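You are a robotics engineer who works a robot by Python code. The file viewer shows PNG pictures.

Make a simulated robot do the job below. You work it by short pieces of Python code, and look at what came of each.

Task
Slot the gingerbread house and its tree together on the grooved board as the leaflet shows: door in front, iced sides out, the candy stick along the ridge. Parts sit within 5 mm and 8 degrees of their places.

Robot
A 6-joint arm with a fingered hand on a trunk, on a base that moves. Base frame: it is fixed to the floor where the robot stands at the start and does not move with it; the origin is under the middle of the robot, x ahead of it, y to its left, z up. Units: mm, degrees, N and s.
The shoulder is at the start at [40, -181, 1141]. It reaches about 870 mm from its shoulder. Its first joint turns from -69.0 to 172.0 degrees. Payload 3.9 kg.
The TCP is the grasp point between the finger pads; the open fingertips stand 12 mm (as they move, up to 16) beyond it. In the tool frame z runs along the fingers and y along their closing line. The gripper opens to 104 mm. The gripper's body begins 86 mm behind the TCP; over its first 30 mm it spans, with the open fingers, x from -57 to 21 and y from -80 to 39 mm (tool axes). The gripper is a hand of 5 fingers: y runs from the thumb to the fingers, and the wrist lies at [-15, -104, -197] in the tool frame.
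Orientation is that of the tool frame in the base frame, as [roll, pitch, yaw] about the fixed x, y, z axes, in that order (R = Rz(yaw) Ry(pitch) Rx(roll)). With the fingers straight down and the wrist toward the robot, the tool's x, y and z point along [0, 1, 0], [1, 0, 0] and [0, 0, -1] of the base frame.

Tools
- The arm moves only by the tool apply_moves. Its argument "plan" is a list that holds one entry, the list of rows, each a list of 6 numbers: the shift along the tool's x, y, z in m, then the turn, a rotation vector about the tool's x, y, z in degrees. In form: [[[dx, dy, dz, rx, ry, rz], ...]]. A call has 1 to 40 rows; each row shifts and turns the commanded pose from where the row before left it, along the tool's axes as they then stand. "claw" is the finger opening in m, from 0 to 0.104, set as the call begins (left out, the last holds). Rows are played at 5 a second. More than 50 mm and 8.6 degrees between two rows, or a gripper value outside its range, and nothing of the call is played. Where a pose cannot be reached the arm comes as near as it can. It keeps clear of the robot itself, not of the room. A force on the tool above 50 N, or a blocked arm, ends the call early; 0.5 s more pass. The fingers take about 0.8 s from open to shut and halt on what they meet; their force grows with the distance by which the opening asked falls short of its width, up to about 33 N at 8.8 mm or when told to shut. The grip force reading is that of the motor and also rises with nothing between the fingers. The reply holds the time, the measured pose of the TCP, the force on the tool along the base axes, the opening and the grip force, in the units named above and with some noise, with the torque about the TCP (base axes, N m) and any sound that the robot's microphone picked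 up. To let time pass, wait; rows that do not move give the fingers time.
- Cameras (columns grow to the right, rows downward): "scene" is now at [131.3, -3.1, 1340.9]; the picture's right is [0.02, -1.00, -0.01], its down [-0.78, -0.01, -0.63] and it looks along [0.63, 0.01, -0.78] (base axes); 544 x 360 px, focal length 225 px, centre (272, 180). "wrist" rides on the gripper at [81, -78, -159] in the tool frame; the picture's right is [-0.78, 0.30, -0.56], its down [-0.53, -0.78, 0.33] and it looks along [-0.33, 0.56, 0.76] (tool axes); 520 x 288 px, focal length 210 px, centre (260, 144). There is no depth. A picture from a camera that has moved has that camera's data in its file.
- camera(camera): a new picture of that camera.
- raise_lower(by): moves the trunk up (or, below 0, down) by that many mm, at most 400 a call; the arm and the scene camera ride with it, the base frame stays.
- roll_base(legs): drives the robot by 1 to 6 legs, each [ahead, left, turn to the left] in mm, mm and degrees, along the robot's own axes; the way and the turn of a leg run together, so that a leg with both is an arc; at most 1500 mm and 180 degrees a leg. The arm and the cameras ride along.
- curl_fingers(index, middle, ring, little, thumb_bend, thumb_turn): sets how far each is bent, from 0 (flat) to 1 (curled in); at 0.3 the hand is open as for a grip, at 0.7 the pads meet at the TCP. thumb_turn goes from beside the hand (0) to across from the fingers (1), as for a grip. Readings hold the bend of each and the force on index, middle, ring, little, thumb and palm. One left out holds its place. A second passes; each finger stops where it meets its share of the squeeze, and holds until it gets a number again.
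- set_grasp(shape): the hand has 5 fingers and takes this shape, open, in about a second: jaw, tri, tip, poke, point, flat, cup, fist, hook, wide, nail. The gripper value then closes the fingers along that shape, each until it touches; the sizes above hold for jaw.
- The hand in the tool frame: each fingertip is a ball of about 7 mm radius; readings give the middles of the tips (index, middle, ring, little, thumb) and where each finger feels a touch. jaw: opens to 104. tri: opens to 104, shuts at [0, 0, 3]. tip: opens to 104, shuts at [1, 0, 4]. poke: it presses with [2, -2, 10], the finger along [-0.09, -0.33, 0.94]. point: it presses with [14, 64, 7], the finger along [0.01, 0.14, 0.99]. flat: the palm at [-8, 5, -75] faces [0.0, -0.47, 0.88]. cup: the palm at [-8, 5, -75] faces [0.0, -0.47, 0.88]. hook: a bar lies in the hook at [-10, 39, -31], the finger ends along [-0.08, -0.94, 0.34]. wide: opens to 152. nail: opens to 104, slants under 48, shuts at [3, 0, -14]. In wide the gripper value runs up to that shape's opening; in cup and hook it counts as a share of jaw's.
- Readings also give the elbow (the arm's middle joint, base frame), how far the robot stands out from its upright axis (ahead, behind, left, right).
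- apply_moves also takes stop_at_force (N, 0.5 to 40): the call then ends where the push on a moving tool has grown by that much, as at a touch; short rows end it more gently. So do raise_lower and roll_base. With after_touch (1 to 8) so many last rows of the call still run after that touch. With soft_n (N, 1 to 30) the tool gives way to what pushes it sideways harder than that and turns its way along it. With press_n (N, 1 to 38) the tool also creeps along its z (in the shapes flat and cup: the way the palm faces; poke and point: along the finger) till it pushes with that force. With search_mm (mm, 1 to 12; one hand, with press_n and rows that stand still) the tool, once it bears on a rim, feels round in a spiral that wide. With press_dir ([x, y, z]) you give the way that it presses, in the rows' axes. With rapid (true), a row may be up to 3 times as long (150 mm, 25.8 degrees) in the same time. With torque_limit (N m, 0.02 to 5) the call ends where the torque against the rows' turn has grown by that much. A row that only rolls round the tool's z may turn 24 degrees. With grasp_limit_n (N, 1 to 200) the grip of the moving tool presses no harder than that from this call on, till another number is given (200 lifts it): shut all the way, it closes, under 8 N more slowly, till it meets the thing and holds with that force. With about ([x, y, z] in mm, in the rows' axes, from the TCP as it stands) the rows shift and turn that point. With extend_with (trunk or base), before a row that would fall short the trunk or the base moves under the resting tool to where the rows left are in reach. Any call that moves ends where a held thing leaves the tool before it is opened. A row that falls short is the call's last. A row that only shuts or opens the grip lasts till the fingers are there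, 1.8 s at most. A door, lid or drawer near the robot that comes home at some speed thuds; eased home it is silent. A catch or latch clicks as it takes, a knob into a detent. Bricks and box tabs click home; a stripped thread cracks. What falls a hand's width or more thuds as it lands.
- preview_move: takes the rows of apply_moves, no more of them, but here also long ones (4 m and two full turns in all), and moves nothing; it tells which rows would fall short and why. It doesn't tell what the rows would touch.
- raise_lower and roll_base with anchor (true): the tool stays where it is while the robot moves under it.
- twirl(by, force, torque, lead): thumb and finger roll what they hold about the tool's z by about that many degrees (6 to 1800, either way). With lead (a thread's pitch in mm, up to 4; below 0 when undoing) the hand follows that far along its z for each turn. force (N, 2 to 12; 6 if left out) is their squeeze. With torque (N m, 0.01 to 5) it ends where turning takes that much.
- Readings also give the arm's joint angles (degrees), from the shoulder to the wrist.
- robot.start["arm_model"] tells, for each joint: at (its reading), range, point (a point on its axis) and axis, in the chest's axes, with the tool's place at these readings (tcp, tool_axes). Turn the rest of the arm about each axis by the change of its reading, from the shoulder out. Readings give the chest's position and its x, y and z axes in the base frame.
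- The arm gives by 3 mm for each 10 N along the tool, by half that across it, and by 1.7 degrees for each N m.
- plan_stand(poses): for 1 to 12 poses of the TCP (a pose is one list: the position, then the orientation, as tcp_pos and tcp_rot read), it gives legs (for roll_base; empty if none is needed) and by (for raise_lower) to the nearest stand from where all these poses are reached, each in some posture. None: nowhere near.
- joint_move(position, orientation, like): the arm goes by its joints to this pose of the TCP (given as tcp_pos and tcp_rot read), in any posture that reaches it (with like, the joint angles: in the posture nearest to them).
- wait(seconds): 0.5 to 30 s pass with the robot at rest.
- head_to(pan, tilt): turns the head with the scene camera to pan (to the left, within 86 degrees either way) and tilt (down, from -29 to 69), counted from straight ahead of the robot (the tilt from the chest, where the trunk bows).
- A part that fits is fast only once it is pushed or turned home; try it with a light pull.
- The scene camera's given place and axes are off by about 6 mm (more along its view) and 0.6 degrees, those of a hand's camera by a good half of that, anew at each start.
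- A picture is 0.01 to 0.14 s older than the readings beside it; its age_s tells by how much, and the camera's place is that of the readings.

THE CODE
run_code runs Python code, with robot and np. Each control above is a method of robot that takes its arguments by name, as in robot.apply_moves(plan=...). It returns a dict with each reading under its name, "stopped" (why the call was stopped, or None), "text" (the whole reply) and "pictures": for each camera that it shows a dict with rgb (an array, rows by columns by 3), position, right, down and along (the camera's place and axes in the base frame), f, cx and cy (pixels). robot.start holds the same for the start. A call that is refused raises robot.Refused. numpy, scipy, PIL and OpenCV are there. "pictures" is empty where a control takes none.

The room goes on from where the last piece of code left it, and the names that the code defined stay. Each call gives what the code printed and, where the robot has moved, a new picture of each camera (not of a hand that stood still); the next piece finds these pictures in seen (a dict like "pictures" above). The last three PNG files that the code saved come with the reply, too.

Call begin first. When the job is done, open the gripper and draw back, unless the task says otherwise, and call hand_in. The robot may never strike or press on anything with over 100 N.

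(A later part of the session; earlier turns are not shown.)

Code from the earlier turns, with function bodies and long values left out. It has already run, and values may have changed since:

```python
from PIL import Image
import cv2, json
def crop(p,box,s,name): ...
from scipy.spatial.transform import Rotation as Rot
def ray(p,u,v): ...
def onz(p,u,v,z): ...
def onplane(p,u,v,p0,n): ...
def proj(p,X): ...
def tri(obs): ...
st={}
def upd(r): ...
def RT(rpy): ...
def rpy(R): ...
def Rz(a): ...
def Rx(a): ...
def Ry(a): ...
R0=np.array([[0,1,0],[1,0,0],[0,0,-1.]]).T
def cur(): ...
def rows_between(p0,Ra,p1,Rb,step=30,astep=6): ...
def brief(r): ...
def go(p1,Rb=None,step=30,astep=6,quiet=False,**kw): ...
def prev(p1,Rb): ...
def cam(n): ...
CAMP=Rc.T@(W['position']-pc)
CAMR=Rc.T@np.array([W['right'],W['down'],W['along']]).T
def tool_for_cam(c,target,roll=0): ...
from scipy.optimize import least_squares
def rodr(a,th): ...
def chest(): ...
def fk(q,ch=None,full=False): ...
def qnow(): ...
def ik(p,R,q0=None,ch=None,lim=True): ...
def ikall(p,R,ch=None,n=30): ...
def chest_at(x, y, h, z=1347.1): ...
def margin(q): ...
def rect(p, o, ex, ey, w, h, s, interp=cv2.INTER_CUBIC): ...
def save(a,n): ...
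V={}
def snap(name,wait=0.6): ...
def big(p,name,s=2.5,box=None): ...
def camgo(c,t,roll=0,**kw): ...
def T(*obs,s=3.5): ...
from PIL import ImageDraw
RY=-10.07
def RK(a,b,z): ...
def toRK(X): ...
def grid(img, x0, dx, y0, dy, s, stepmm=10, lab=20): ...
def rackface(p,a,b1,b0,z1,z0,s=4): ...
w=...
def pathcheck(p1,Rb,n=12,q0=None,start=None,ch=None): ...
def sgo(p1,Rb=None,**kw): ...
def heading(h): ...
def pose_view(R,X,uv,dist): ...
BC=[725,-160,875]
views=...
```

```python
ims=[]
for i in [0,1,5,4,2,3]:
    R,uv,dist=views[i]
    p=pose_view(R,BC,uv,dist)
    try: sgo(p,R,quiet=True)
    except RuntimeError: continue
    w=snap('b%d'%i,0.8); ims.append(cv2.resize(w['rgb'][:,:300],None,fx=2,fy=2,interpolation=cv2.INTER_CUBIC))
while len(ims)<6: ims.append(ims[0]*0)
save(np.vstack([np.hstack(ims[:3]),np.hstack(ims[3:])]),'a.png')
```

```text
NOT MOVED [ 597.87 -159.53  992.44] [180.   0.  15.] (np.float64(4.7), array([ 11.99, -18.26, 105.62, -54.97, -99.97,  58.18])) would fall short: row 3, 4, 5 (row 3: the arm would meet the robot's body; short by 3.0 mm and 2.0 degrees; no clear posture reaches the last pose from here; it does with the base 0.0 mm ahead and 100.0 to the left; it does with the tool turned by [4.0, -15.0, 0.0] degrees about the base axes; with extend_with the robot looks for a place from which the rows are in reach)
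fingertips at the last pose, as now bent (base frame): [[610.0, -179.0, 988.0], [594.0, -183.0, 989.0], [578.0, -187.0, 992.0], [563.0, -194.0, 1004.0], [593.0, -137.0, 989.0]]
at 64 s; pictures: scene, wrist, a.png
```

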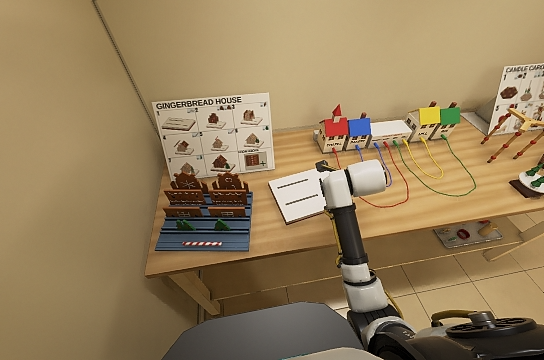

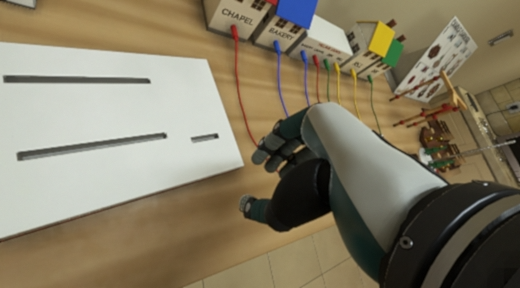

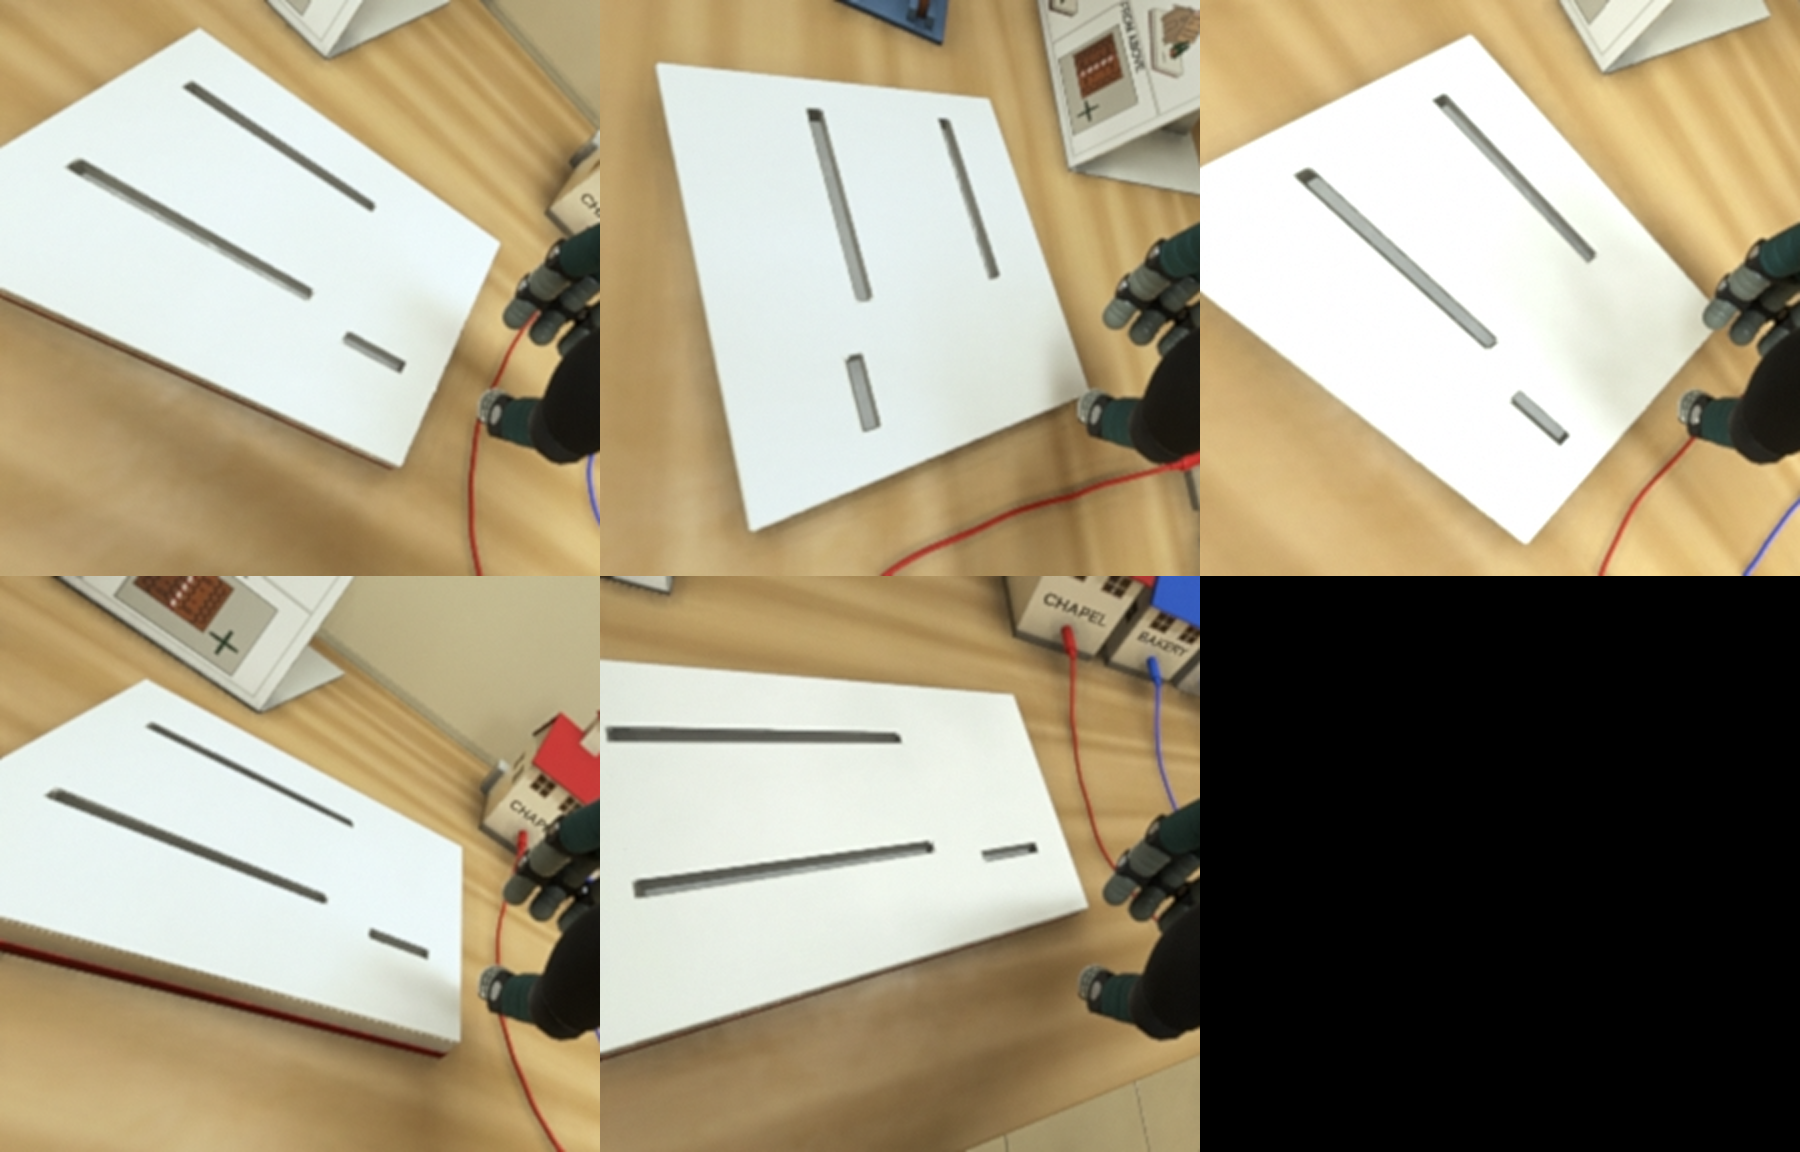

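```python
from scipy.ndimage import map_coordinates,gaussian_filter
for nm,a,b in [('BL',(200,29),(389,99)),('FR',(401,467),(151,531)),('gbL',(188,86),(344,120)),('gbR',(372,207),(393,277)),('gfL',(74,164),(214,110)),('gfR',(309,294),(264,299)),('gsL',(346,338),(254,355)),('gsR',(402,368),(271,429))]:
    print(nm,T(('b0',*a),('b1',*b),s=2))
def corr(p,c):
    C=np.array([p['right'],p['down'],p['along']]).T
    C=Rot.from_matrix(C).as_matrix()
    C2=C@Rot.from_rotvec(c[3:6],degrees=True).as_matrix()
    q=dict(p);q['position']=np.array(p['position'])+C@c[:3];q['right'],q['down'],q['along']=C2.T
    if len(c)>6:q['f']=p['f']*(1+c[6]/100)
    return q
def edge_pts(p,img,A,B,sign,n=None,rng=4,thr=6,trim=0.1):
    # returns list of (t, u, v) of found edge along the image normal; sign +1: brighter to the normal's side, 0: any
    a,b=proj(p,A),proj(p,B);L=np.linalg.norm(b-a)
    if L<2: return []
    d=(b-a)/L;nn=np.array([-d[1],d[0]])
    n=n or int(np.clip(L/5,1,25));out=[]
    ss=np.arange(-rng-1,rng+1.01,0.25)
    for t in (np.linspace(trim,1-trim,n) if n>1 else [0.5]):
        c=proj(p,np.array(A)+(np.array(B)-A)*t)
        if not(3<c[0]<img.shape[1]-3 and 3<c[1]<img.shape[0]-3):continue
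        if 'mask' in p and p['mask'][int(c[1]),int(c[0])]:continue
        prof=0
        for o in(-1,0,1):
            P=c+ss[:,None]*nn+o*d
            prof=prof+map_coordinates(img,[P[:,1]-0.5,P[:,0]-0.5],order=1,mode='nearest')/3
        g=(prof[4:]-prof[:-4]);sg=ss[2:-2]
        g=g*sign if sign else np.abs(g)
        k=np.argmax(g)
        if g[k]<thr or k<2 or k>len(g)-3:continue
        lo=k
        while lo>0 and g[lo-1]>0.6*g[k]:lo-=1
        hi=k
        while hi<len(g)-1 and g[hi+1]>0.6*g[k]:hi+=1
        w=g[lo:hi+1]-0.6*g[k];s0=(w*sg[lo:hi+1]).sum()/w.sum()
        out.append(c+s0*nn)
    return out
def line_res(p,A,B,pts):
    a,b=proj(p,A),proj(p,B);d=(b-a)/np.linalg.norm(b-a);nn=np.array([-d[1],d[0]])
    return (np.array(pts)-a)@nn
HM=np.zeros((288,520),np.uint8);cv2.fillPoly(HM,[np.array([(232,190),(245,150),(265,115),(310,95),(520,95),(520,288),(330,288),(240,235)])],1)
def overlay(p,segs,s=3,box=(0,0,320,288),col=(255,0,255)):
    im=Image.fromarray(p['rgb']).crop(box);im=im.resize((int(im.width*s),int(im.height*s)),Image.BICUBIC);d=ImageDraw.Draw(im)
    for sg in segs:
        a,b=(proj(p,sg[0])-box[:2])*s,(proj(p,sg[1])-box[:2])*s
        d.line([*a,*b],fill=col)
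    return np.array(im)
def board_segs(x):
    ox,oy,oz,yaw,xf,xb,yl,yr,sp,gl,gw,sx,sy,sl=x
    R=Rz(yaw);o=np.array([ox,oy,oz]);P=lambda a,b:o+R@[a,b,0]
    def rc(a0,a1,b0,b1,sg): 
        c=[P(a0,b0),P(a1,b0),P(a1,b1),P(a0,b1)];return [(c[i],c[(i+1)%4],sg) for i in range(4)]
    return rc(xf,xb,yr,yl,-1)+rc(-sp/2-gw/2,-sp/2+gw/2,-gl/2,gl/2,1)+rc(sp/2-gw/2,sp/2+gw/2,-gl/2,gl/2,1)+rc(sx-gw/2,sx+gw/2,sy-sl/2,sy+sl/2,1)
```

```text
BL (array([811.49, -22.73, 885.63]), np.float64(0.8))
FR (array([ 672.6 , -296.27,  884.93]), np.float64(1.3))
gbL (array([775.39, -50.46, 882.83]), np.float64(0.8))
gbR (array([ 796.38, -175.08,  885.32]), np.float64(0.1))
gfL (array([697.33, -64.86, 883.99]), np.float64(0.7))
gfR (array([ 719.64, -189.  ,  884.63]), np.float64(0.3))
gsL (array([ 713.15, -221.9 ,  884.79]), np.float64(1.1))
gsR (array([ 720.25, -261.57,  883.04]), np.float64(0.5))
at 64 s; pictures: none, as the robot has not moved
```

```python
x=np.array([747.5,-120,884.5,10,-104,46,107,-160,79,127,8,-50,-124,40.])
c=np.zeros(7)
names=['b0','b1','b5','b4','b2']
for n in V: V[n]['mask']=HM
for it in range(5):
    obs=[]
    for n in names:
        p=corr(V[n],c);img=V[n]['rgb'][...,2].astype(float)
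        for k,(A,B,sg) in enumerate(board_segs(x)):
            pts=edge_pts(p,img,A,B,sg,rng=7 if (it==0 and k<4) else (3 if it<2 else 2))
            if pts: obs.append((n,k,pts))
    def f(z):
        segs=board_segs(z[:14]);ps={n:corr(V[n],z[14:]) for n in names}
        return np.concatenate([line_res(ps[n],segs[k][0],segs[k][1],pts) for n,k,pts in obs]+[z[14:17]/5*0.3,z[17:20]/0.5*0.3,z[20:]/0.3*0.3])
    s=least_squares(f,np.r_[x,c],loss='soft_l1',f_scale=0.3);x,c=s.x[:14],s.x[14:]
    print(len(s.fun),np.std(s.fun),np.median(np.abs(s.fun)),x,c)
ims=[overlay(corr(V[n],c),board_segs(x),2,(0,0,300,288)) for n in names];ims.append(ims[0]*0)
save(np.vstack([np.hstack(ims[:3]),np.hstack(ims[3:])]),'a.png')
print(np.sqrt(np.diag(np.linalg.inv(s.jac.T@s.jac)))*0.3)
```

```text
796 0.9707371823028651 0.1994344174711007 [ 745.55 -119.85  884.32    9.97 -104.45   36.47  107.1  -160.08   78.38  127.63    8.3   -51.15 -123.74   34.8 ] [-1.3  -2.2   0.32 -0.45 -0.15 -0.04 -0.35]
806 0.39450924538516674 0.17470504576041607 [ 745.39 -119.91  884.58   10.22 -104.6    35.18   92.87 -160.21   78.42  127.8     8.31  -51.2  -132.81   36.11] [ 0.25 -2.92  0.52 -0.48 -0.39 -0.28 -0.47]
790 0.2929673389462866 0.17072563667761465 [  745.44  -119.88   884.61    10.18  -104.68    35.24 -2916.77  -160.35    78.49   127.87     8.34   -51.19 -1438.39   -48.47] [ 0.46 -3.04  0.29 -0.51 -0.41 -0.26 -0.46]
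579 0.32906303970029843 0.1867522948415183 [   745.42   -120.12    884.35      9.99 -52054.64     36.71  -2928.42   -160.48     78.37    127.62      8.33    -51.19  -1438.39    -48.47] [-0.75 -3.67  4.21 -0.8  -0.12 -0.16 -2.47]
482 0.3126962318374871 0.18994325458779499 [    745.48    -119.7      884.58      10.35  -51915.5       33.9  -316368.05 -238177.15      78.42     127.65       8.31    -176.57   -1428.57     -33.27] [-1.3  -1.86  1.66 -0.21 -0.11 -0.24 -0.98]
Traceback (most recent call last):
  File "code24", line 20, in <module>
    print(np.sqrt(np.diag(np.linalg.inv(s.jac.T@s.jac)))*0.3)
                          ~~~~~~~~~~~~~^^^^^^^^^^^^^^^
numpy.linalg.LinAlgError: Singular matrix
at 64 s; pictures: a.png
```

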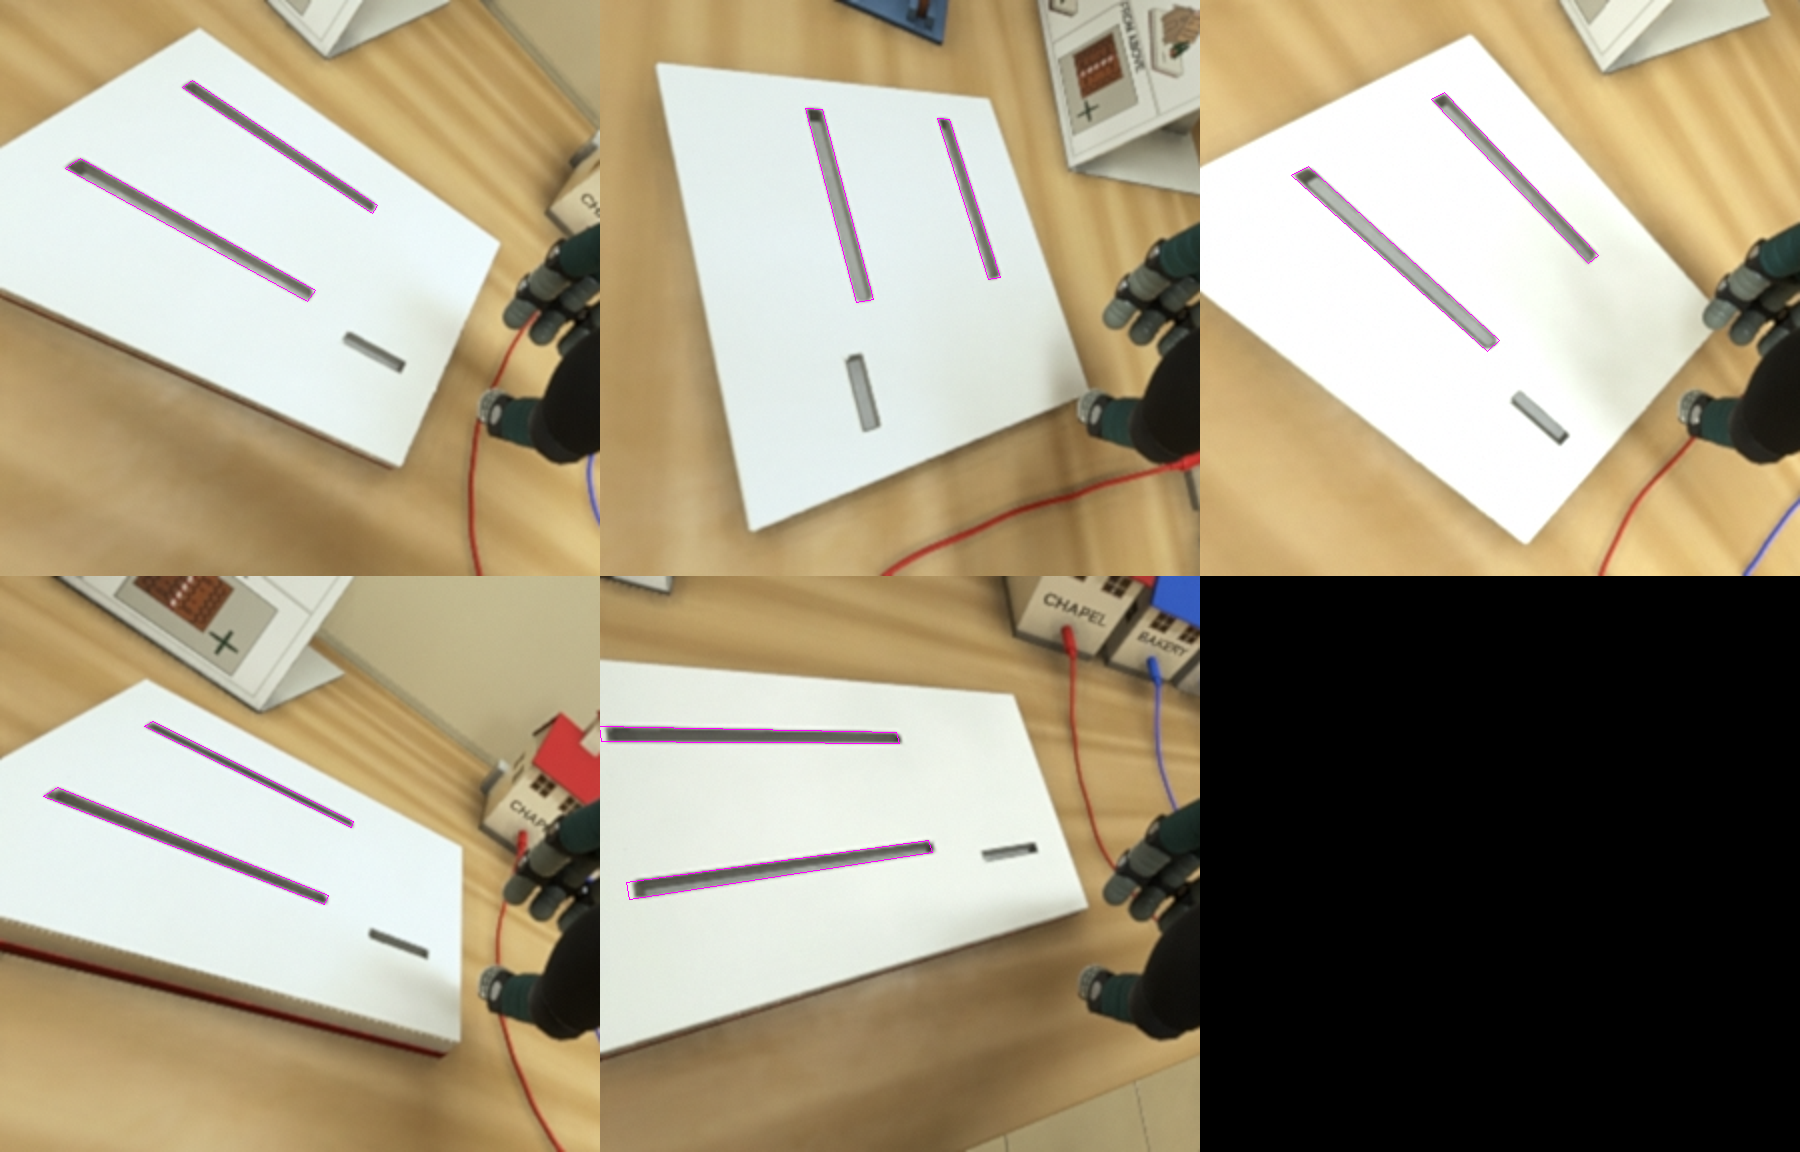

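```python
x=np.array([745.5,-120,884.5,10,-103,82,84.4,-161,78.5,127.6,8.3,-50.5,-115,42.])
c=np.zeros(7)
def fitboard(names,x,c,fixc=False,its=4):
  for it in range(its):
    obs=[]
    for n in names:
        p=corr(V[n],c);img=V[n]['rgb'][...,2].astype(float)
        for k,(A,B,sg) in enumerate(board_segs(x)):
            pts=edge_pts(p,img,A,B,sg,rng=4 if (it==0 and k<4) else (3 if it<2 else 2))
            if pts: obs.append((n,k,pts))
    x0=x.copy();c0=c.copy()
    def f(z):
        segs=board_segs(z[:14]);ps={n:corr(V[n],z[14:]) for n in names}
        return np.concatenate([line_res(ps[n],segs[k][0],segs[k][1],pts) for n,k,pts in obs]+[z[14:17]/3*0.3,z[17:20]/0.4*0.3,z[20:]/0.01*0.3,(z[:14]-x0)*0.02,(z[14:]-c0)*(100 if fixc else 0)])
    s=least_squares(f,np.r_[x,c],loss='soft_l1',f_scale=0.3);x,c=s.x[:14],s.x[14:]
    print(len(s.fun),np.std(s.fun),np.median(np.abs(s.fun)),x,c)
  return x,c,s
x,c,s=fitboard(names,x,c)
ims=[overlay(corr(V[n],c),board_segs(x),2,(0,0,300,288)) for n in names];ims.append(ims[0]*0)
save(np.vstack([np.hstack(ims[:3]),np.hstack(ims[3:])]),'a.png')
print(np.sqrt(np.diag(np.linalg.inv(s.jac.T@s.jac)))*0.3)
```

```text
985 0.3090377299492912 0.16867666482459728 [ 745.44 -119.72  884.6    10.13 -104.53   80.87   85.46 -160.17   78.36  128.      8.32  -51.11 -113.99   41.45] [ 0.04 -2.54 -0.08 -0.44 -0.41 -0.16 -0.  ]
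995 0.3622629491505472 0.17585899009340614 [ 745.36 -119.94  884.56   10.17 -104.49   80.83   85.57 -159.92   78.31  127.58    8.31  -51.13 -113.64   41.57] [-0.22 -2.48 -0.04 -0.43 -0.38 -0.19 -0.  ]
986 0.2800939860313023 0.17417044730501902 [ 745.39 -119.92  884.57   10.16 -104.55   80.89   85.64 -160.02   78.38  127.65    8.34  -51.14 -113.72   41.61] [-0.11 -2.54 -0.23 -0.44 -0.38 -0.18 -0.  ]
986 0.2799726893677821 0.17308347916125255 [ 745.39 -119.93  884.57   10.16 -104.55   80.89   85.64 -160.02   78.38  127.65    8.34  -51.14 -113.72   41.6 ] [-0.11 -2.54 -0.23 -0.44 -0.38 -0.18 -0.  ]
[0.11 0.14 0.09 0.09 0.2  0.16 0.22 0.31 0.15 0.34 0.05 0.12 0.31 0.42 0.47 0.29 0.46 0.07 0.06 0.07 0.01]
at 64 s; pictures: a.png
```

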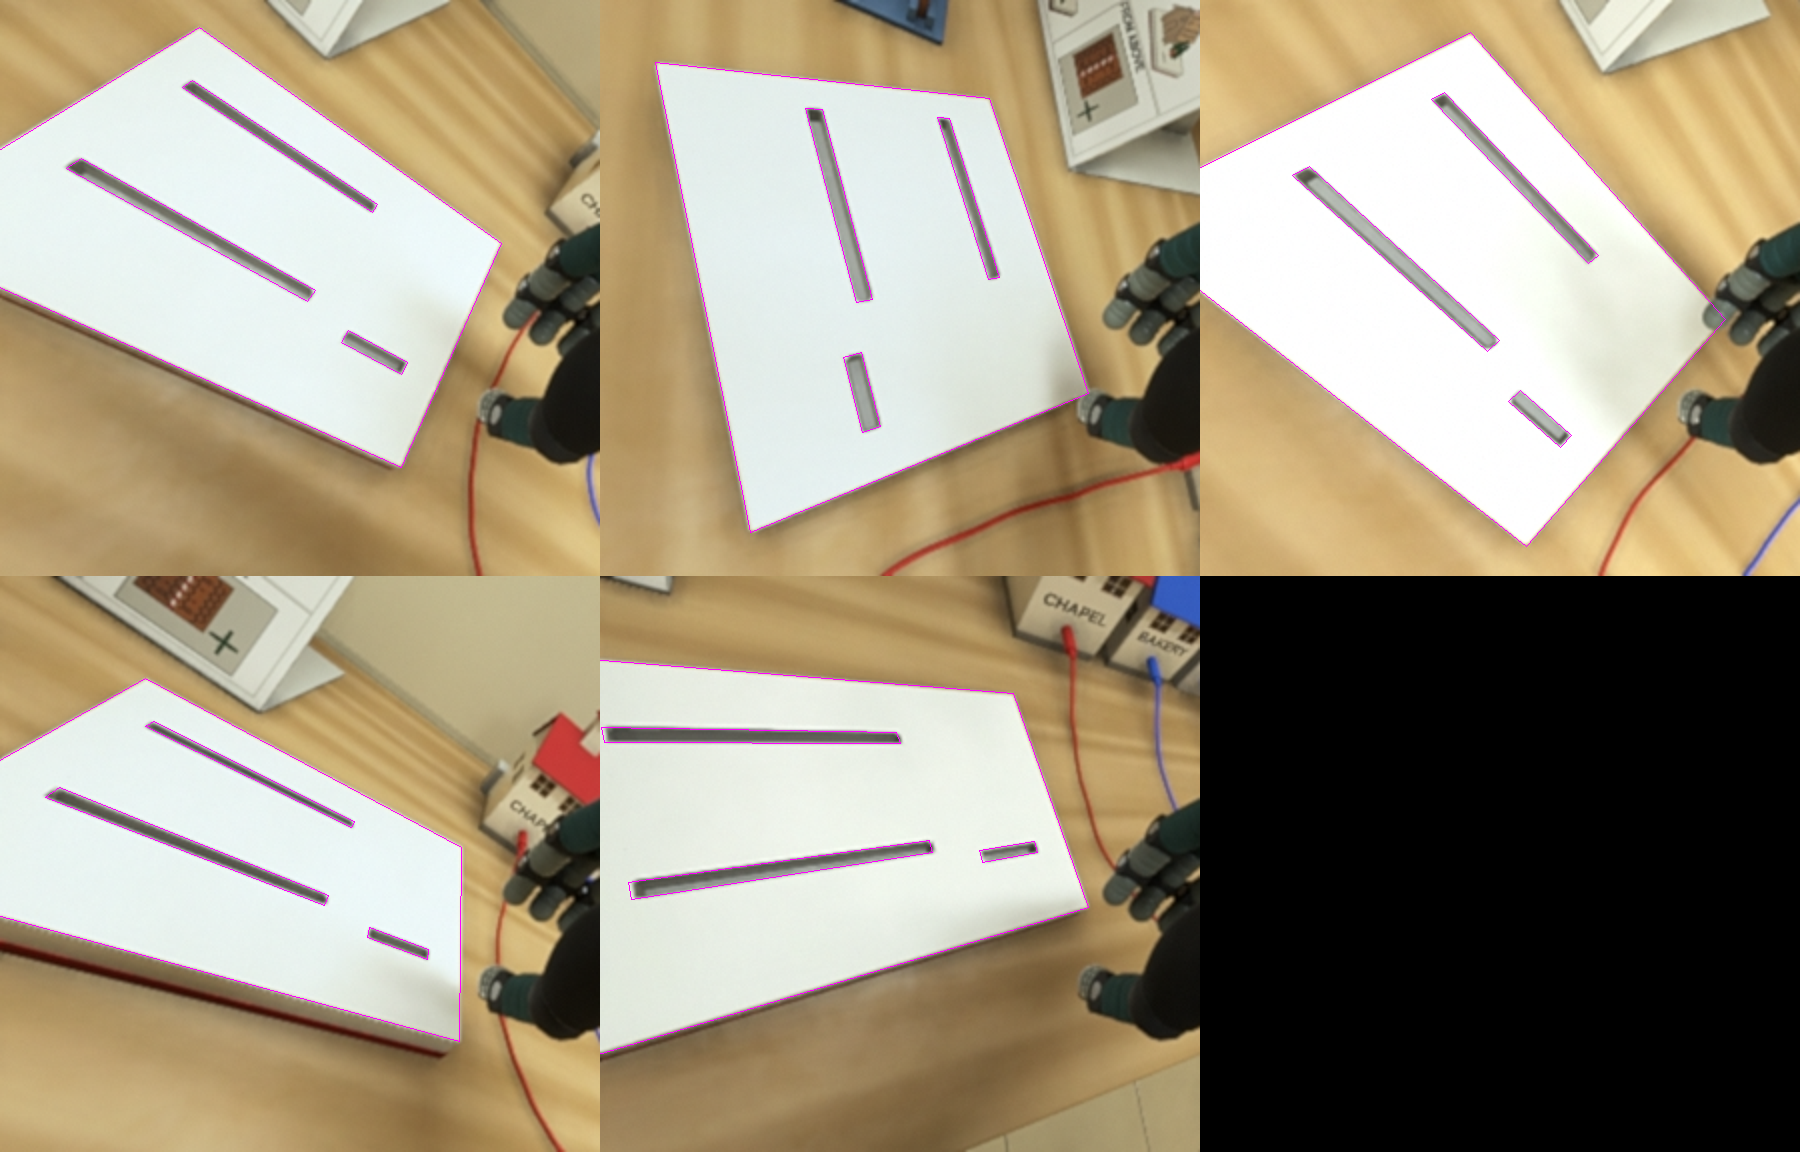

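```python
def proj(p,X):
    X=np.array(X,float)-p['position']
    z=X@p['along'];a=(X@p['right'])/z;b=(X@p['down'])/z
    return np.stack([p['cx']+p['f']*a,p['cy']+p['f']*b],-1)
obs=[]
for n in names:
    p=corr(V[n],c);img=V[n]['rgb'][...,2].astype(float)
    for k,(A,B,sg) in enumerate(board_segs(x)):
        pts=edge_pts(p,img,A,B,sg,rng=3)
        if pts: obs.append((n,k,np.array(pts)))
def und(pts,k1):
    a=(pts-[260,144])/210.1;return [260,144]+210.1*a*(1+k1*(a**2).sum(1,keepdims=True))
def f(z):
    segs=board_segs(z[:14]);ps={n:corr(V[n],z[14:21]) for n in names}
    return np.concatenate([line_res(ps[n],segs[k][0],segs[k][1],und(pts,z[21]/100)) for n,k,pts in obs]+[z[14:17]/3*0.3,z[17:20]/0.4*0.3,z[20:21]/1*0.3])
s=least_squares(f,np.r_[x,c,0],loss='soft_l1',f_scale=0.3);print(np.std(s.fun),np.median(np.abs(s.fun)),s.x)
for n in names:
    def g(z):
        segs=board_segs(x);p=corr(corr(V[n],c),np.r_[z,0,0,0])
        return np.concatenate([line_res(p,segs[k][0],segs[k][1],pts) for m,k,pts in obs if m==n])
    s=least_squares(g,np.zeros(3),loss='soft_l1',f_scale=0.3);C=np.array([V[n]['right'],V[n]['down'],V[n]['along']]).T
    print(n,np.median(np.abs(s.fun)),C@s.x,[(k,round(float(np.mean(line_res(corr(V[n],c),*board_segs(x)[k][:2],pts))),1)) for m,k,pts in obs if m==n])
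```

```text
0.3541577931893697 0.17368380408860046 [ 745.43 -119.92  884.5    10.15 -104.4    80.71   85.26 -159.92   78.28  127.3     8.3   -51.11 -113.66   41.63    1.2    -3.08   -1.86   -0.49   -0.66
   -0.27    0.54   -0.74]
b0 0.11489240552712789 [ 0.11 -0.36  0.02] [(0, -0.3), (1, 0.0), (2, 0.4), (3, 0.1), (4, -0.2), (5, -0.1), (6, 0.9), (7, -0.7), (8, -0.5), (9, -0.2), (10, 0.2), (11, -0.1), (12, -0.4), (13, -0.1), (14, 0.4), (15, 0.2)]
b1 0.14393108923616674 [-0.08  0.18 -0.38] [(0, 0.1), (1, 0.4), (2, -0.1), (3, 0.0), (4, 0.4), (5, 0.2), (6, -0.0), (7, 0.2), (8, -0.2), (9, 0.1), (10, -0.4), (11, -0.6), (12, 0.4), (13, 0.4), (14, -0.0), (15, 0.1)]
b5 0.1431004359766218 [ 0.05 -0.26  1.05] [(0, -0.6), (1, -0.2), (2, -0.4), (3, -0.1), (4, 0.1), (5, 0.2), (6, -0.0), (7, 0.1), (8, -0.2), (9, -0.1), (10, -0.5), (11, 0.4), (12, -0.7), (13, 0.1), (14, 0.5), (15, -0.1)]
b4 0.18301239479132253 [ 0.33  0.16 -0.37] [(0, 0.3), (1, 0.1), (2, 0.2), (3, 0.0), (4, -0.1), (5, -0.4), (6, 0.9), (7, -0.2), (8, -0.2), (9, -0.5), (10, 0.1), (11, -0.2), (12, 0.1), (13, -0.4), (14, -0.4), (15, -0.3)]
b2 0.14228514389322677 [-0.19  0.66  0.05] [(0, 0.2), (1, -0.1), (3, 0.0), (4, 1.1), (5, 0.1), (6, -1.9), (7, -0.1), (8, 0.8), (9, 0.1), (11, -0.2), (12, 0.3), (13, -0.2), (14, -0.9), (15, 0.2)]
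at 64 s; pictures: none, as the robot has not moved
```

```python
CC=c.copy();BX=x.copy()
HO=BX[:3].copy();HY=BX[3];HR=Rz(HY)
def H(a,b,z): return HO+HR@np.array([a,b,z],float)
def toH(X): return HR.T@(np.array(X)-HO)
import pickle,time
pickle.dump((CC,BX),open('cal.pkl','wb'))
def best(p,R,ch,n=8):
    rs=np.random.RandomState(1);b=(-99,None)
    for i in range(n):
        q0=[30,20,80,0,-80,0] if i==0 else rs.uniform([0,0,30,-150,-110,-170],[90,100,110,150,110,170])
        q,e=ik(np.array(p,float),R,q0,ch,lim=False)
        q=(q+180)%360-180
        if e<1 and margin(q)>b[0]: b=(round(margin(q)),q.round())
    return b
t0=time.time()
for stand in [(194,78,0),(220,78,20),(220,-100,0),(220,-100,30),(220,-250,30),(220,-250,60),(220,120,-20)]:
    ch=chest_at(*stand)
    print(stand,[best(H(39,0,110),HR@Rz(180)@R0@Ry(a),ch,6) for a in (-30,0,30)])
print(time.time()-t0)
```

```text
(194, 78, 0) [(-99, None), (-99, None), (-99, None)]
(220, 78, 20) [(-6, array([  72.,   22.,    4.,   24., -121.,  160.])), (-19, array([-83., 166.,  47., 176., -88., 178.])), (-15, array([  51.,    4.,   39.,  -23., -130., -173.]))]
(220, -100, 0) [(-99, None), (-99, None), (-99, None)]
(220, -100, 30) [(-12, array([  49.,   28.,   36., -134.,  127.,   -4.])), (-23, array([  51.,    8.,   52.,   18., -138., -158.])), (-11, array([  62.,   -2.,   19.,  -12., -126., -151.]))]
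(220, -250, 30) [(-1, array([  69.,    5.,   19.,   39., -116., -167.])), (-99, None), (-99, None)]
(220, -250, 60) [(5, array([  19.,   53.,   80.,   98., -110., -135.])), (-10, array([ -74.,  150.,   59., -174.,  -79., -160.])), (-21, array([  52.,   30.,   34., -171.,  136.,   32.]))]
(220, 120, -20) [(-99, None), (-99, None), (-99, None)]
6.952861547470093
at 64 s; pictures: none, as the robot has not moved
```

```python
RR0=Rz(RY)
t0=time.time()
def Rpick(a): return RR0@Rx(a)@Rz(180)@R0   # a>0: fingers point toward +y
print(Rpick(45)[:,2],Rpick(45)[:,1])
for stand in [(194,78,40),(210,78,60),(220,-50,45),(220,-50,65),(220,-150,50),(220,-150,70),(220,-50,85)]:
  for z in (1347,1220):
    ch=chest_at(*stand,z)
    print(stand,z,[best(RK(749,395,972),Rpick(a),ch,5) for a in (30,50,70)])
print(time.time()-t0)
```

```text
[ 0.12  0.7  -0.71] [-0.98  0.17  0.  ]
(194, 78, 40) 1347 [(9, array([  59.,   16.,   33.,   53., -106., -146.])), (14, array([  46.,   23.,   48.,   75., -101., -153.])), (-1, array([  44.,   26.,   39.,   92.,  -97., -173.]))]
(194, 78, 40) 1220 [(-7, array([  58.,   21.,   67.,   70., -122., -119.])), (8, array([  47.,   30.,   76.,   89., -107., -128.])), (21, array([  39.,   35.,   76.,  105.,  -94., -145.]))]
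(210, 78, 60) 1347 [(19, array([  21.,   49.,   75.,   93.,  -96., -124.])), (27, array([   9.,   57.,   76.,  114.,  -78., -145.])), (30, array([  8.,  47.,  47., -55.,  85.,  -9.]))]
(210, 78, 60) 1220 [(26, array([-40., 112.,  76.,  -6.,  67.,  15.])), (33, array([-33.,  97.,  81.,  -6.,  62.,   1.])), (46, array([-11.,  71.,  76., -25.,  69.,  -3.]))]
(220, -50, 45) 1347 [(-99, None), (21, array([  52.,   15.,   41.,   69.,  -93., -151.])), (2, array([  47.,   19.,   39.,   87.,  -88., -170.]))]
(220, -50, 45) 1220 [(0, array([  64.,   12.,   58.,   59., -115., -119.])), (13, array([  51.,   20.,   73.,   77., -102., -125.])), (27, array([  42.,   25.,   76.,   93.,  -88., -140.]))]
(220, -50, 65) 1347 [(18, array([  35.,   37.,   63.,   77.,  -97., -123.])), (35, array([  22.,   45.,   71.,   98.,  -80., -137.])), (35, array([ 19.,  40.,  41., -64.,  80.,  -5.]))]
(220, -50, 65) 1220 [(12, array([  40.,   48.,   82.,   90., -103., -104.])), (39, array([  23.,   61.,   89.,  111.,  -76., -121.])), (44, array([ 13.,  54.,  68., -52.,  71.,  14.]))]
(220, -150, 50) 1347 [(-99, None), (-99, None), (-99, None)]
(220, -150, 50) 1220 [(-99, None), (19, array([  61.,   15.,   55.,   67.,  -96., -131.])), (31, array([ 54.,  20.,  34., -93.,  84.,  10.]))]
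(220, -150, 70) 1347 [(22, array([  56.,   31.,   31.,   63.,  -93., -134.])), (32, array([  36.,   38.,   55.,   87.,  -81., -140.])), (21, array([ 34.,  36.,  23., -71.,  79.,  -9.]))]
(220, -150, 70) 1220 [(10, array([  53.,   39.,   65.,   76., -105., -109.])), (33, array([  36.,   49.,   79.,   96.,  -82., -119.])), (42, array([ 27.,  47.,  57., -64.,  73.,  16.]))]
(220, -50, 85) 1347 [(25, array([ -19.,   83.,   74.,  139.,  -61., -134.])), (28, array([-38.,  74.,  66., -10.,  56.,  -4.])), (34, array([-32.,  63.,  63.,  -5.,  61., -25.]))]
(220, -50, 85) 1220 [(-99, None), (-99, None), (-99, None)]
7.599287986755371
at 64 s; pictures: none, as the robot has not moved
```

```python
sgo([680,-260,1060],Rz(10)@R0,quiet=True)
def claw(w,n=4,**kw):
    r=upd(robot.apply_moves(plan=[[[0]*6]*n],claw=w/1000,**kw));return r
upd(robot.head_to(pan=-35,tilt=35))
r=upd(robot.set_grasp(shape='tri'));print(r['fingertips'],r['bend'])
ims=[]
for w in (50,30,18,7,0):
    r=claw(w,5);print(w,r['gripper_width'],r['grip_force'],r['fingertips'],r['bend'],r['finger forces'])
    if w in(30,7):
        ims.append(np.hstack([cv2.resize(cam('wrist')['rgb'][80:260,200:400],None,fx=3,fy=3,interpolation=cv2.INTER_CUBIC),cv2.resize(cam('scene')['rgb'][90:225,200:350],None,fx=4,fy=4,interpolation=cv2.INTER_CUBIC)]))
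save(np.vstack(ims),'a.png')
r=claw(30)
```

```text
[[9.1, 58.1, 2.8], [-8.7, 57.8, 4.7], [-25.0, -8.7, -53.1], [-35.9, -8.5, -54.9], [-0.4, -58.1, 1.2]] [0.31, 0.31, 0.94, 0.92, 0.35, 0.98]
50 49.7 0.1 [[9.3, 32.1, 3.9], [-9.0, 32.9, 3.9], [-24.4, -6.9, -54.7], [-36.3, -8.2, -61.8], [0.3, -34.3, 2.9]] [0.51, 0.5, 0.95, 0.96, 0.51, 1.0] [0.1, 0.1, 0.0, 0.1, 0.0, 0.0]
30 28.4 0.1 [[9.9, 22.3, 4.3], [-7.8, 21.5, 4.7], [-24.4, -6.9, -54.7], [-36.5, -7.4, -61.6], [0.2, -22.9, 3.0]] [0.58, 0.58, 0.95, 0.96, 0.59, 1.0] [0.0, 0.1, 0.0, 0.1, 0.0, 0.0]
18 18.2 0.0 [[9.8, 16.7, 4.4], [-7.9, 15.7, 4.2], [-24.1, -6.3, -56.1], [-35.9, -7.8, -61.9], [-0.4, -17.0, 3.2]] [0.62, 0.63, 0.95, 0.96, 0.63, 1.0] [0.0, 0.0, 0.0, 0.0, 0.0, 0.1]
7 6.6 0.0 [[9.5, 9.5, 4.2], [-7.8, 9.8, 3.9], [-24.6, -7.2, -55.6], [-35.9, -7.8, -61.9], [0.1, -10.3, 3.2]] [0.67, 0.67, 0.95, 0.96, 0.67, 1.0] [0.0, 0.0, 0.0, 0.0, 0.1, 0.1]
0 0.0 32.7 [[7.6, 5.1, 4.4], [-9.1, -2.0, 0.9], [-25.5, -6.3, -64.4], [-37.1, -6.1, -69.8], [0.2, 2.1, 0.0]] [0.7, 0.73, 1.0, 1.0, 0.73, 1.0] [0.0, 0.1, 0.1, 0.1, 0.0, 0.1]
at 79 s; pictures: scene, wrist, a.png
```

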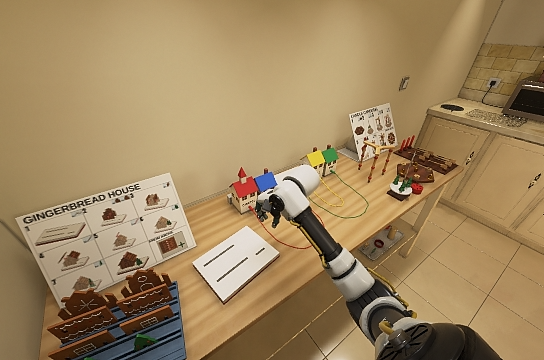

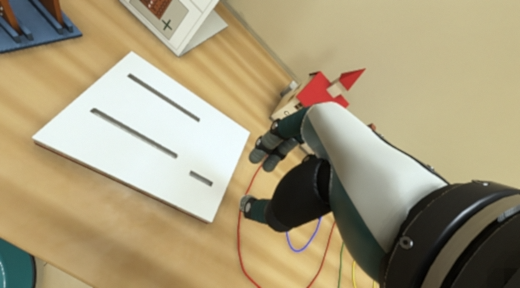

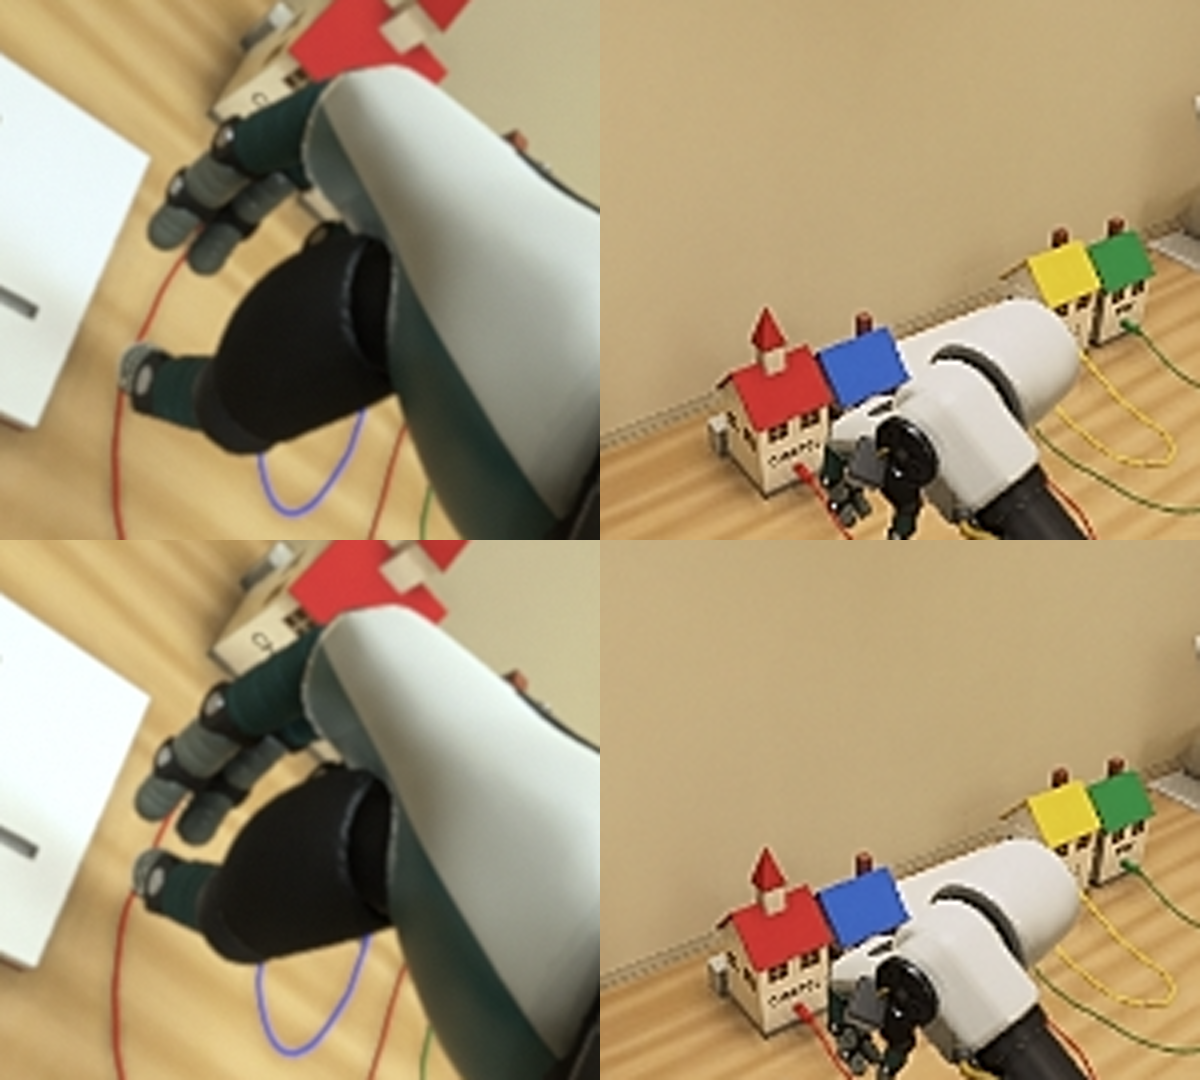

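```python
def C(n): return corr(V[n],CC)
def T(*obs,s=3.5):
    X,res=tri([(C(n),u/s,v/s) for n,u,v in obs]); return X,np.round(np.abs(res).max(),1)
def pr(n,t): print(n,t[0],toRK(t[0]),t[1])
pr('roofL tlf',T(('r1',333,497),('r2',326,64)))
pr('roofL trf',T(('r1',685,762),('r2',583,366),('r3',80,345),('r4',142,364)))
pr('roofR tlf',T(('r1',755,803),('r2',632,423),('r3',208,375),('r4',265,390)))
pr('roofR trf',T(('r1',1015,996),('r2',848,682),('r3',717,476),('r4',751,489)))
pr('wallL tlf',T(('r1',172,668),('r2',166,163)))
pr('wallL trf',T(('r1',556,916),('r2',436,466)))
pr('wallR tlf',T(('r1',634,955),('r2',496,529),('r3',111,604),('r4',178,612)))
pr('wallR trf',T(('r2',727,787),('r3',669,678),('r4',710,685)))
pr('star apex',T(('r1',672,476),('r2',612,103)))
pr('door apex',T(('r2',880,443),('r3',541,228),('r4',581,243)))
pr('door candy',T(('r2',831,482),('r3',541,338),('r4',577,350)))
pr('treeB top',T(('r2',455,742),('r3',206,831),('r4',287,835)))
save(np.vstack([rackface(C('r2'),745.5,490,170,1015,865),rackface(C('r3'),745.5,490,170,1015,865)]),'a.png')
```

```text
roofL tlf [765.93 339.73 958.95] [694.72 468.42 958.95] 0.4
roofL trf [743.72 217.69 963.61] [694.2  344.37 963.61] 3.8
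roofR tlf [740.25 192.87 962.85] [695.12 319.33 962.85] 2.7
roofR trf [718.76  73.46 962.98] [694.85 198.01 962.98] 2.4
wallL tlf [715.97 346.09 933.1 ] [644.42 465.95 933.1 ] 0.2
wallL trf [694.27 227.74 933.81] [643.76 345.63 933.81] 0.0
wallR tlf [691.86 200.14 934.93] [646.21 318.03 934.93] 3.5
wallR trf [669.47  82.95 937.62] [644.65 198.73 937.62] 2.0
star apex [805.05 269.68 998.51] [745.49 406.29 998.51] 0.4
door apex [778.79 124.22 999.63] [745.07 258.48 999.63] 1.8
door candy [776.92 123.7  963.62] [743.32 257.64 963.62] 1.6
treeB top [633.1  161.99 948.75] [595.02 270.19 948.75] 3.7
at 79 s; pictures: a.png
```

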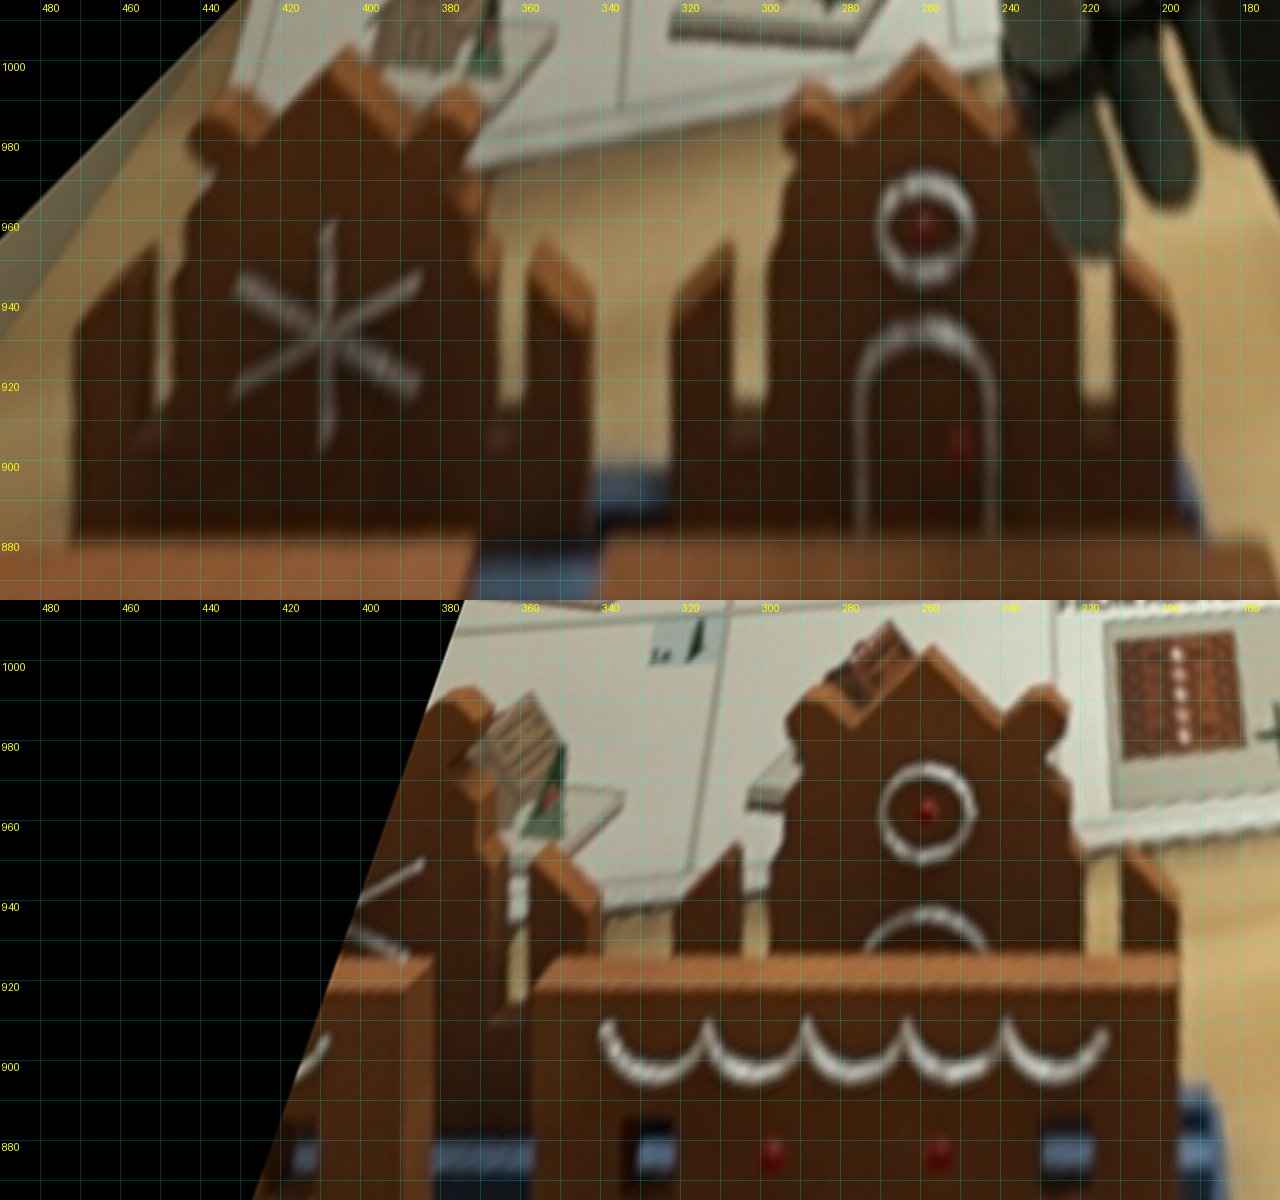

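```python
PO=[[('r1',333,497),('r2',326,64)],[('r1',685,762),('r2',583,366),('r3',80,345),('r4',142,364)],[('r1',755,803),('r2',632,423),('r3',208,375),('r4',265,390)],[('r1',1015,996),('r2',848,682),('r3',717,476),('r4',751,489)],[('r1',172,668),('r2',166,163)],[('r1',556,916),('r2',436,466)],[('r1',634,955),('r2',496,529),('r3',111,604),('r4',178,612)],[('r2',727,787),('r3',669,678),('r4',710,685)],[('r2',880,443),('r3',541,228),('r4',581,243)],[('r2',831,482),('r3',541,338),('r4',577,350)],[('r2',455,742),('r3',206,831),('r4',287,835)],[('r1',617,540),('r2',567,218),('r4',30,292)],[('r2',686,547),('r3',425,502),('r4',471,512)],[('r2',739,608),('r3',546,523),('r4',584,532)]]
def ptres(c):
    ps={n:corr(V[n],c) for n in ('r1','r2','r3','r4')};out=[]
    for ob in PO:
        X,_=tri([(ps[n],u/3.5,v/3.5) for n,u,v in ob])
        out+= [proj(ps[n],X)-[u/3.5,v/3.5] for n,u,v in ob]
    return np.concatenate(out)
print(np.std(ptres(np.zeros(7))),np.std(ptres(CC)))
def f(z,wp=1):
    segs=board_segs(z[:14]);ps={n:corr(V[n],z[14:21]) for n in names}
    return np.concatenate([ptres(z[14:21])*wp]+[0.3*line_res(ps[n],segs[k][0],segs[k][1],pts) for n,k,pts in obs]+[z[14:17]/3*0.3,z[17:20]/0.4*0.3,z[20:21]/0.3*0.3])
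s=least_squares(f,np.r_[BX,CC]);print(s.x,np.std(ptres(s.x[14:])),np.median(np.abs(s.fun))/0.3)
for n in ('r1','r2','r3','r4','b0','b1','b2','b4','b5'):
    p=V[n];pc,Rc=p['tcp'];print(n,Rc.T@(p['position']-pc),rpy(Rc.T@np.array([p['right'],p['down'],p['along']]).T@CAMR.T),p['age_s'])
```

```text
1.1968630841549974 1.3382618183436132
[ 745.18 -119.47  883.91   10.28 -106.97   83.02   87.3  -164.05   80.14  130.45    8.4   -52.42 -116.38   42.66    1.2    -2.68   -5.56   -0.56    0.06
   -0.46   -0.84] 0.8775437787357115 0.2881973745245582
r1 [  82.23  -79.23 -158.98] [ 0.09  0.   -0.01] 0.103
r2 [  81.71  -77.93 -158.3 ] [-0.05 -0.13 -0.04] 0.094
r3 [  82.71  -79.12 -157.29] [ 0.02 -0.14 -0.05] 0.091
r4 [  80.34  -77.01 -157.79] [-0.05 -0.07 -0.05] 0.079
b0 [  81.24  -78.16 -159.93] [ 0.01  0.01 -0.02] 0.079
b1 [  80.14  -77.8  -158.91] [-0.02 -0.21 -0.14] 0.09
b2 [  81.52  -77.39 -157.2 ] [ 0.1  -0.04  0.05] 0.104
b4 [  82.11  -77.63 -158.58] [-0.1  -0.21 -0.03] 0.094
b5 [  81.71  -77.97 -158.03] [ 0.02  0.03 -0.16] 0.098
at 79 s; pictures: none, as the robot has not moved
```

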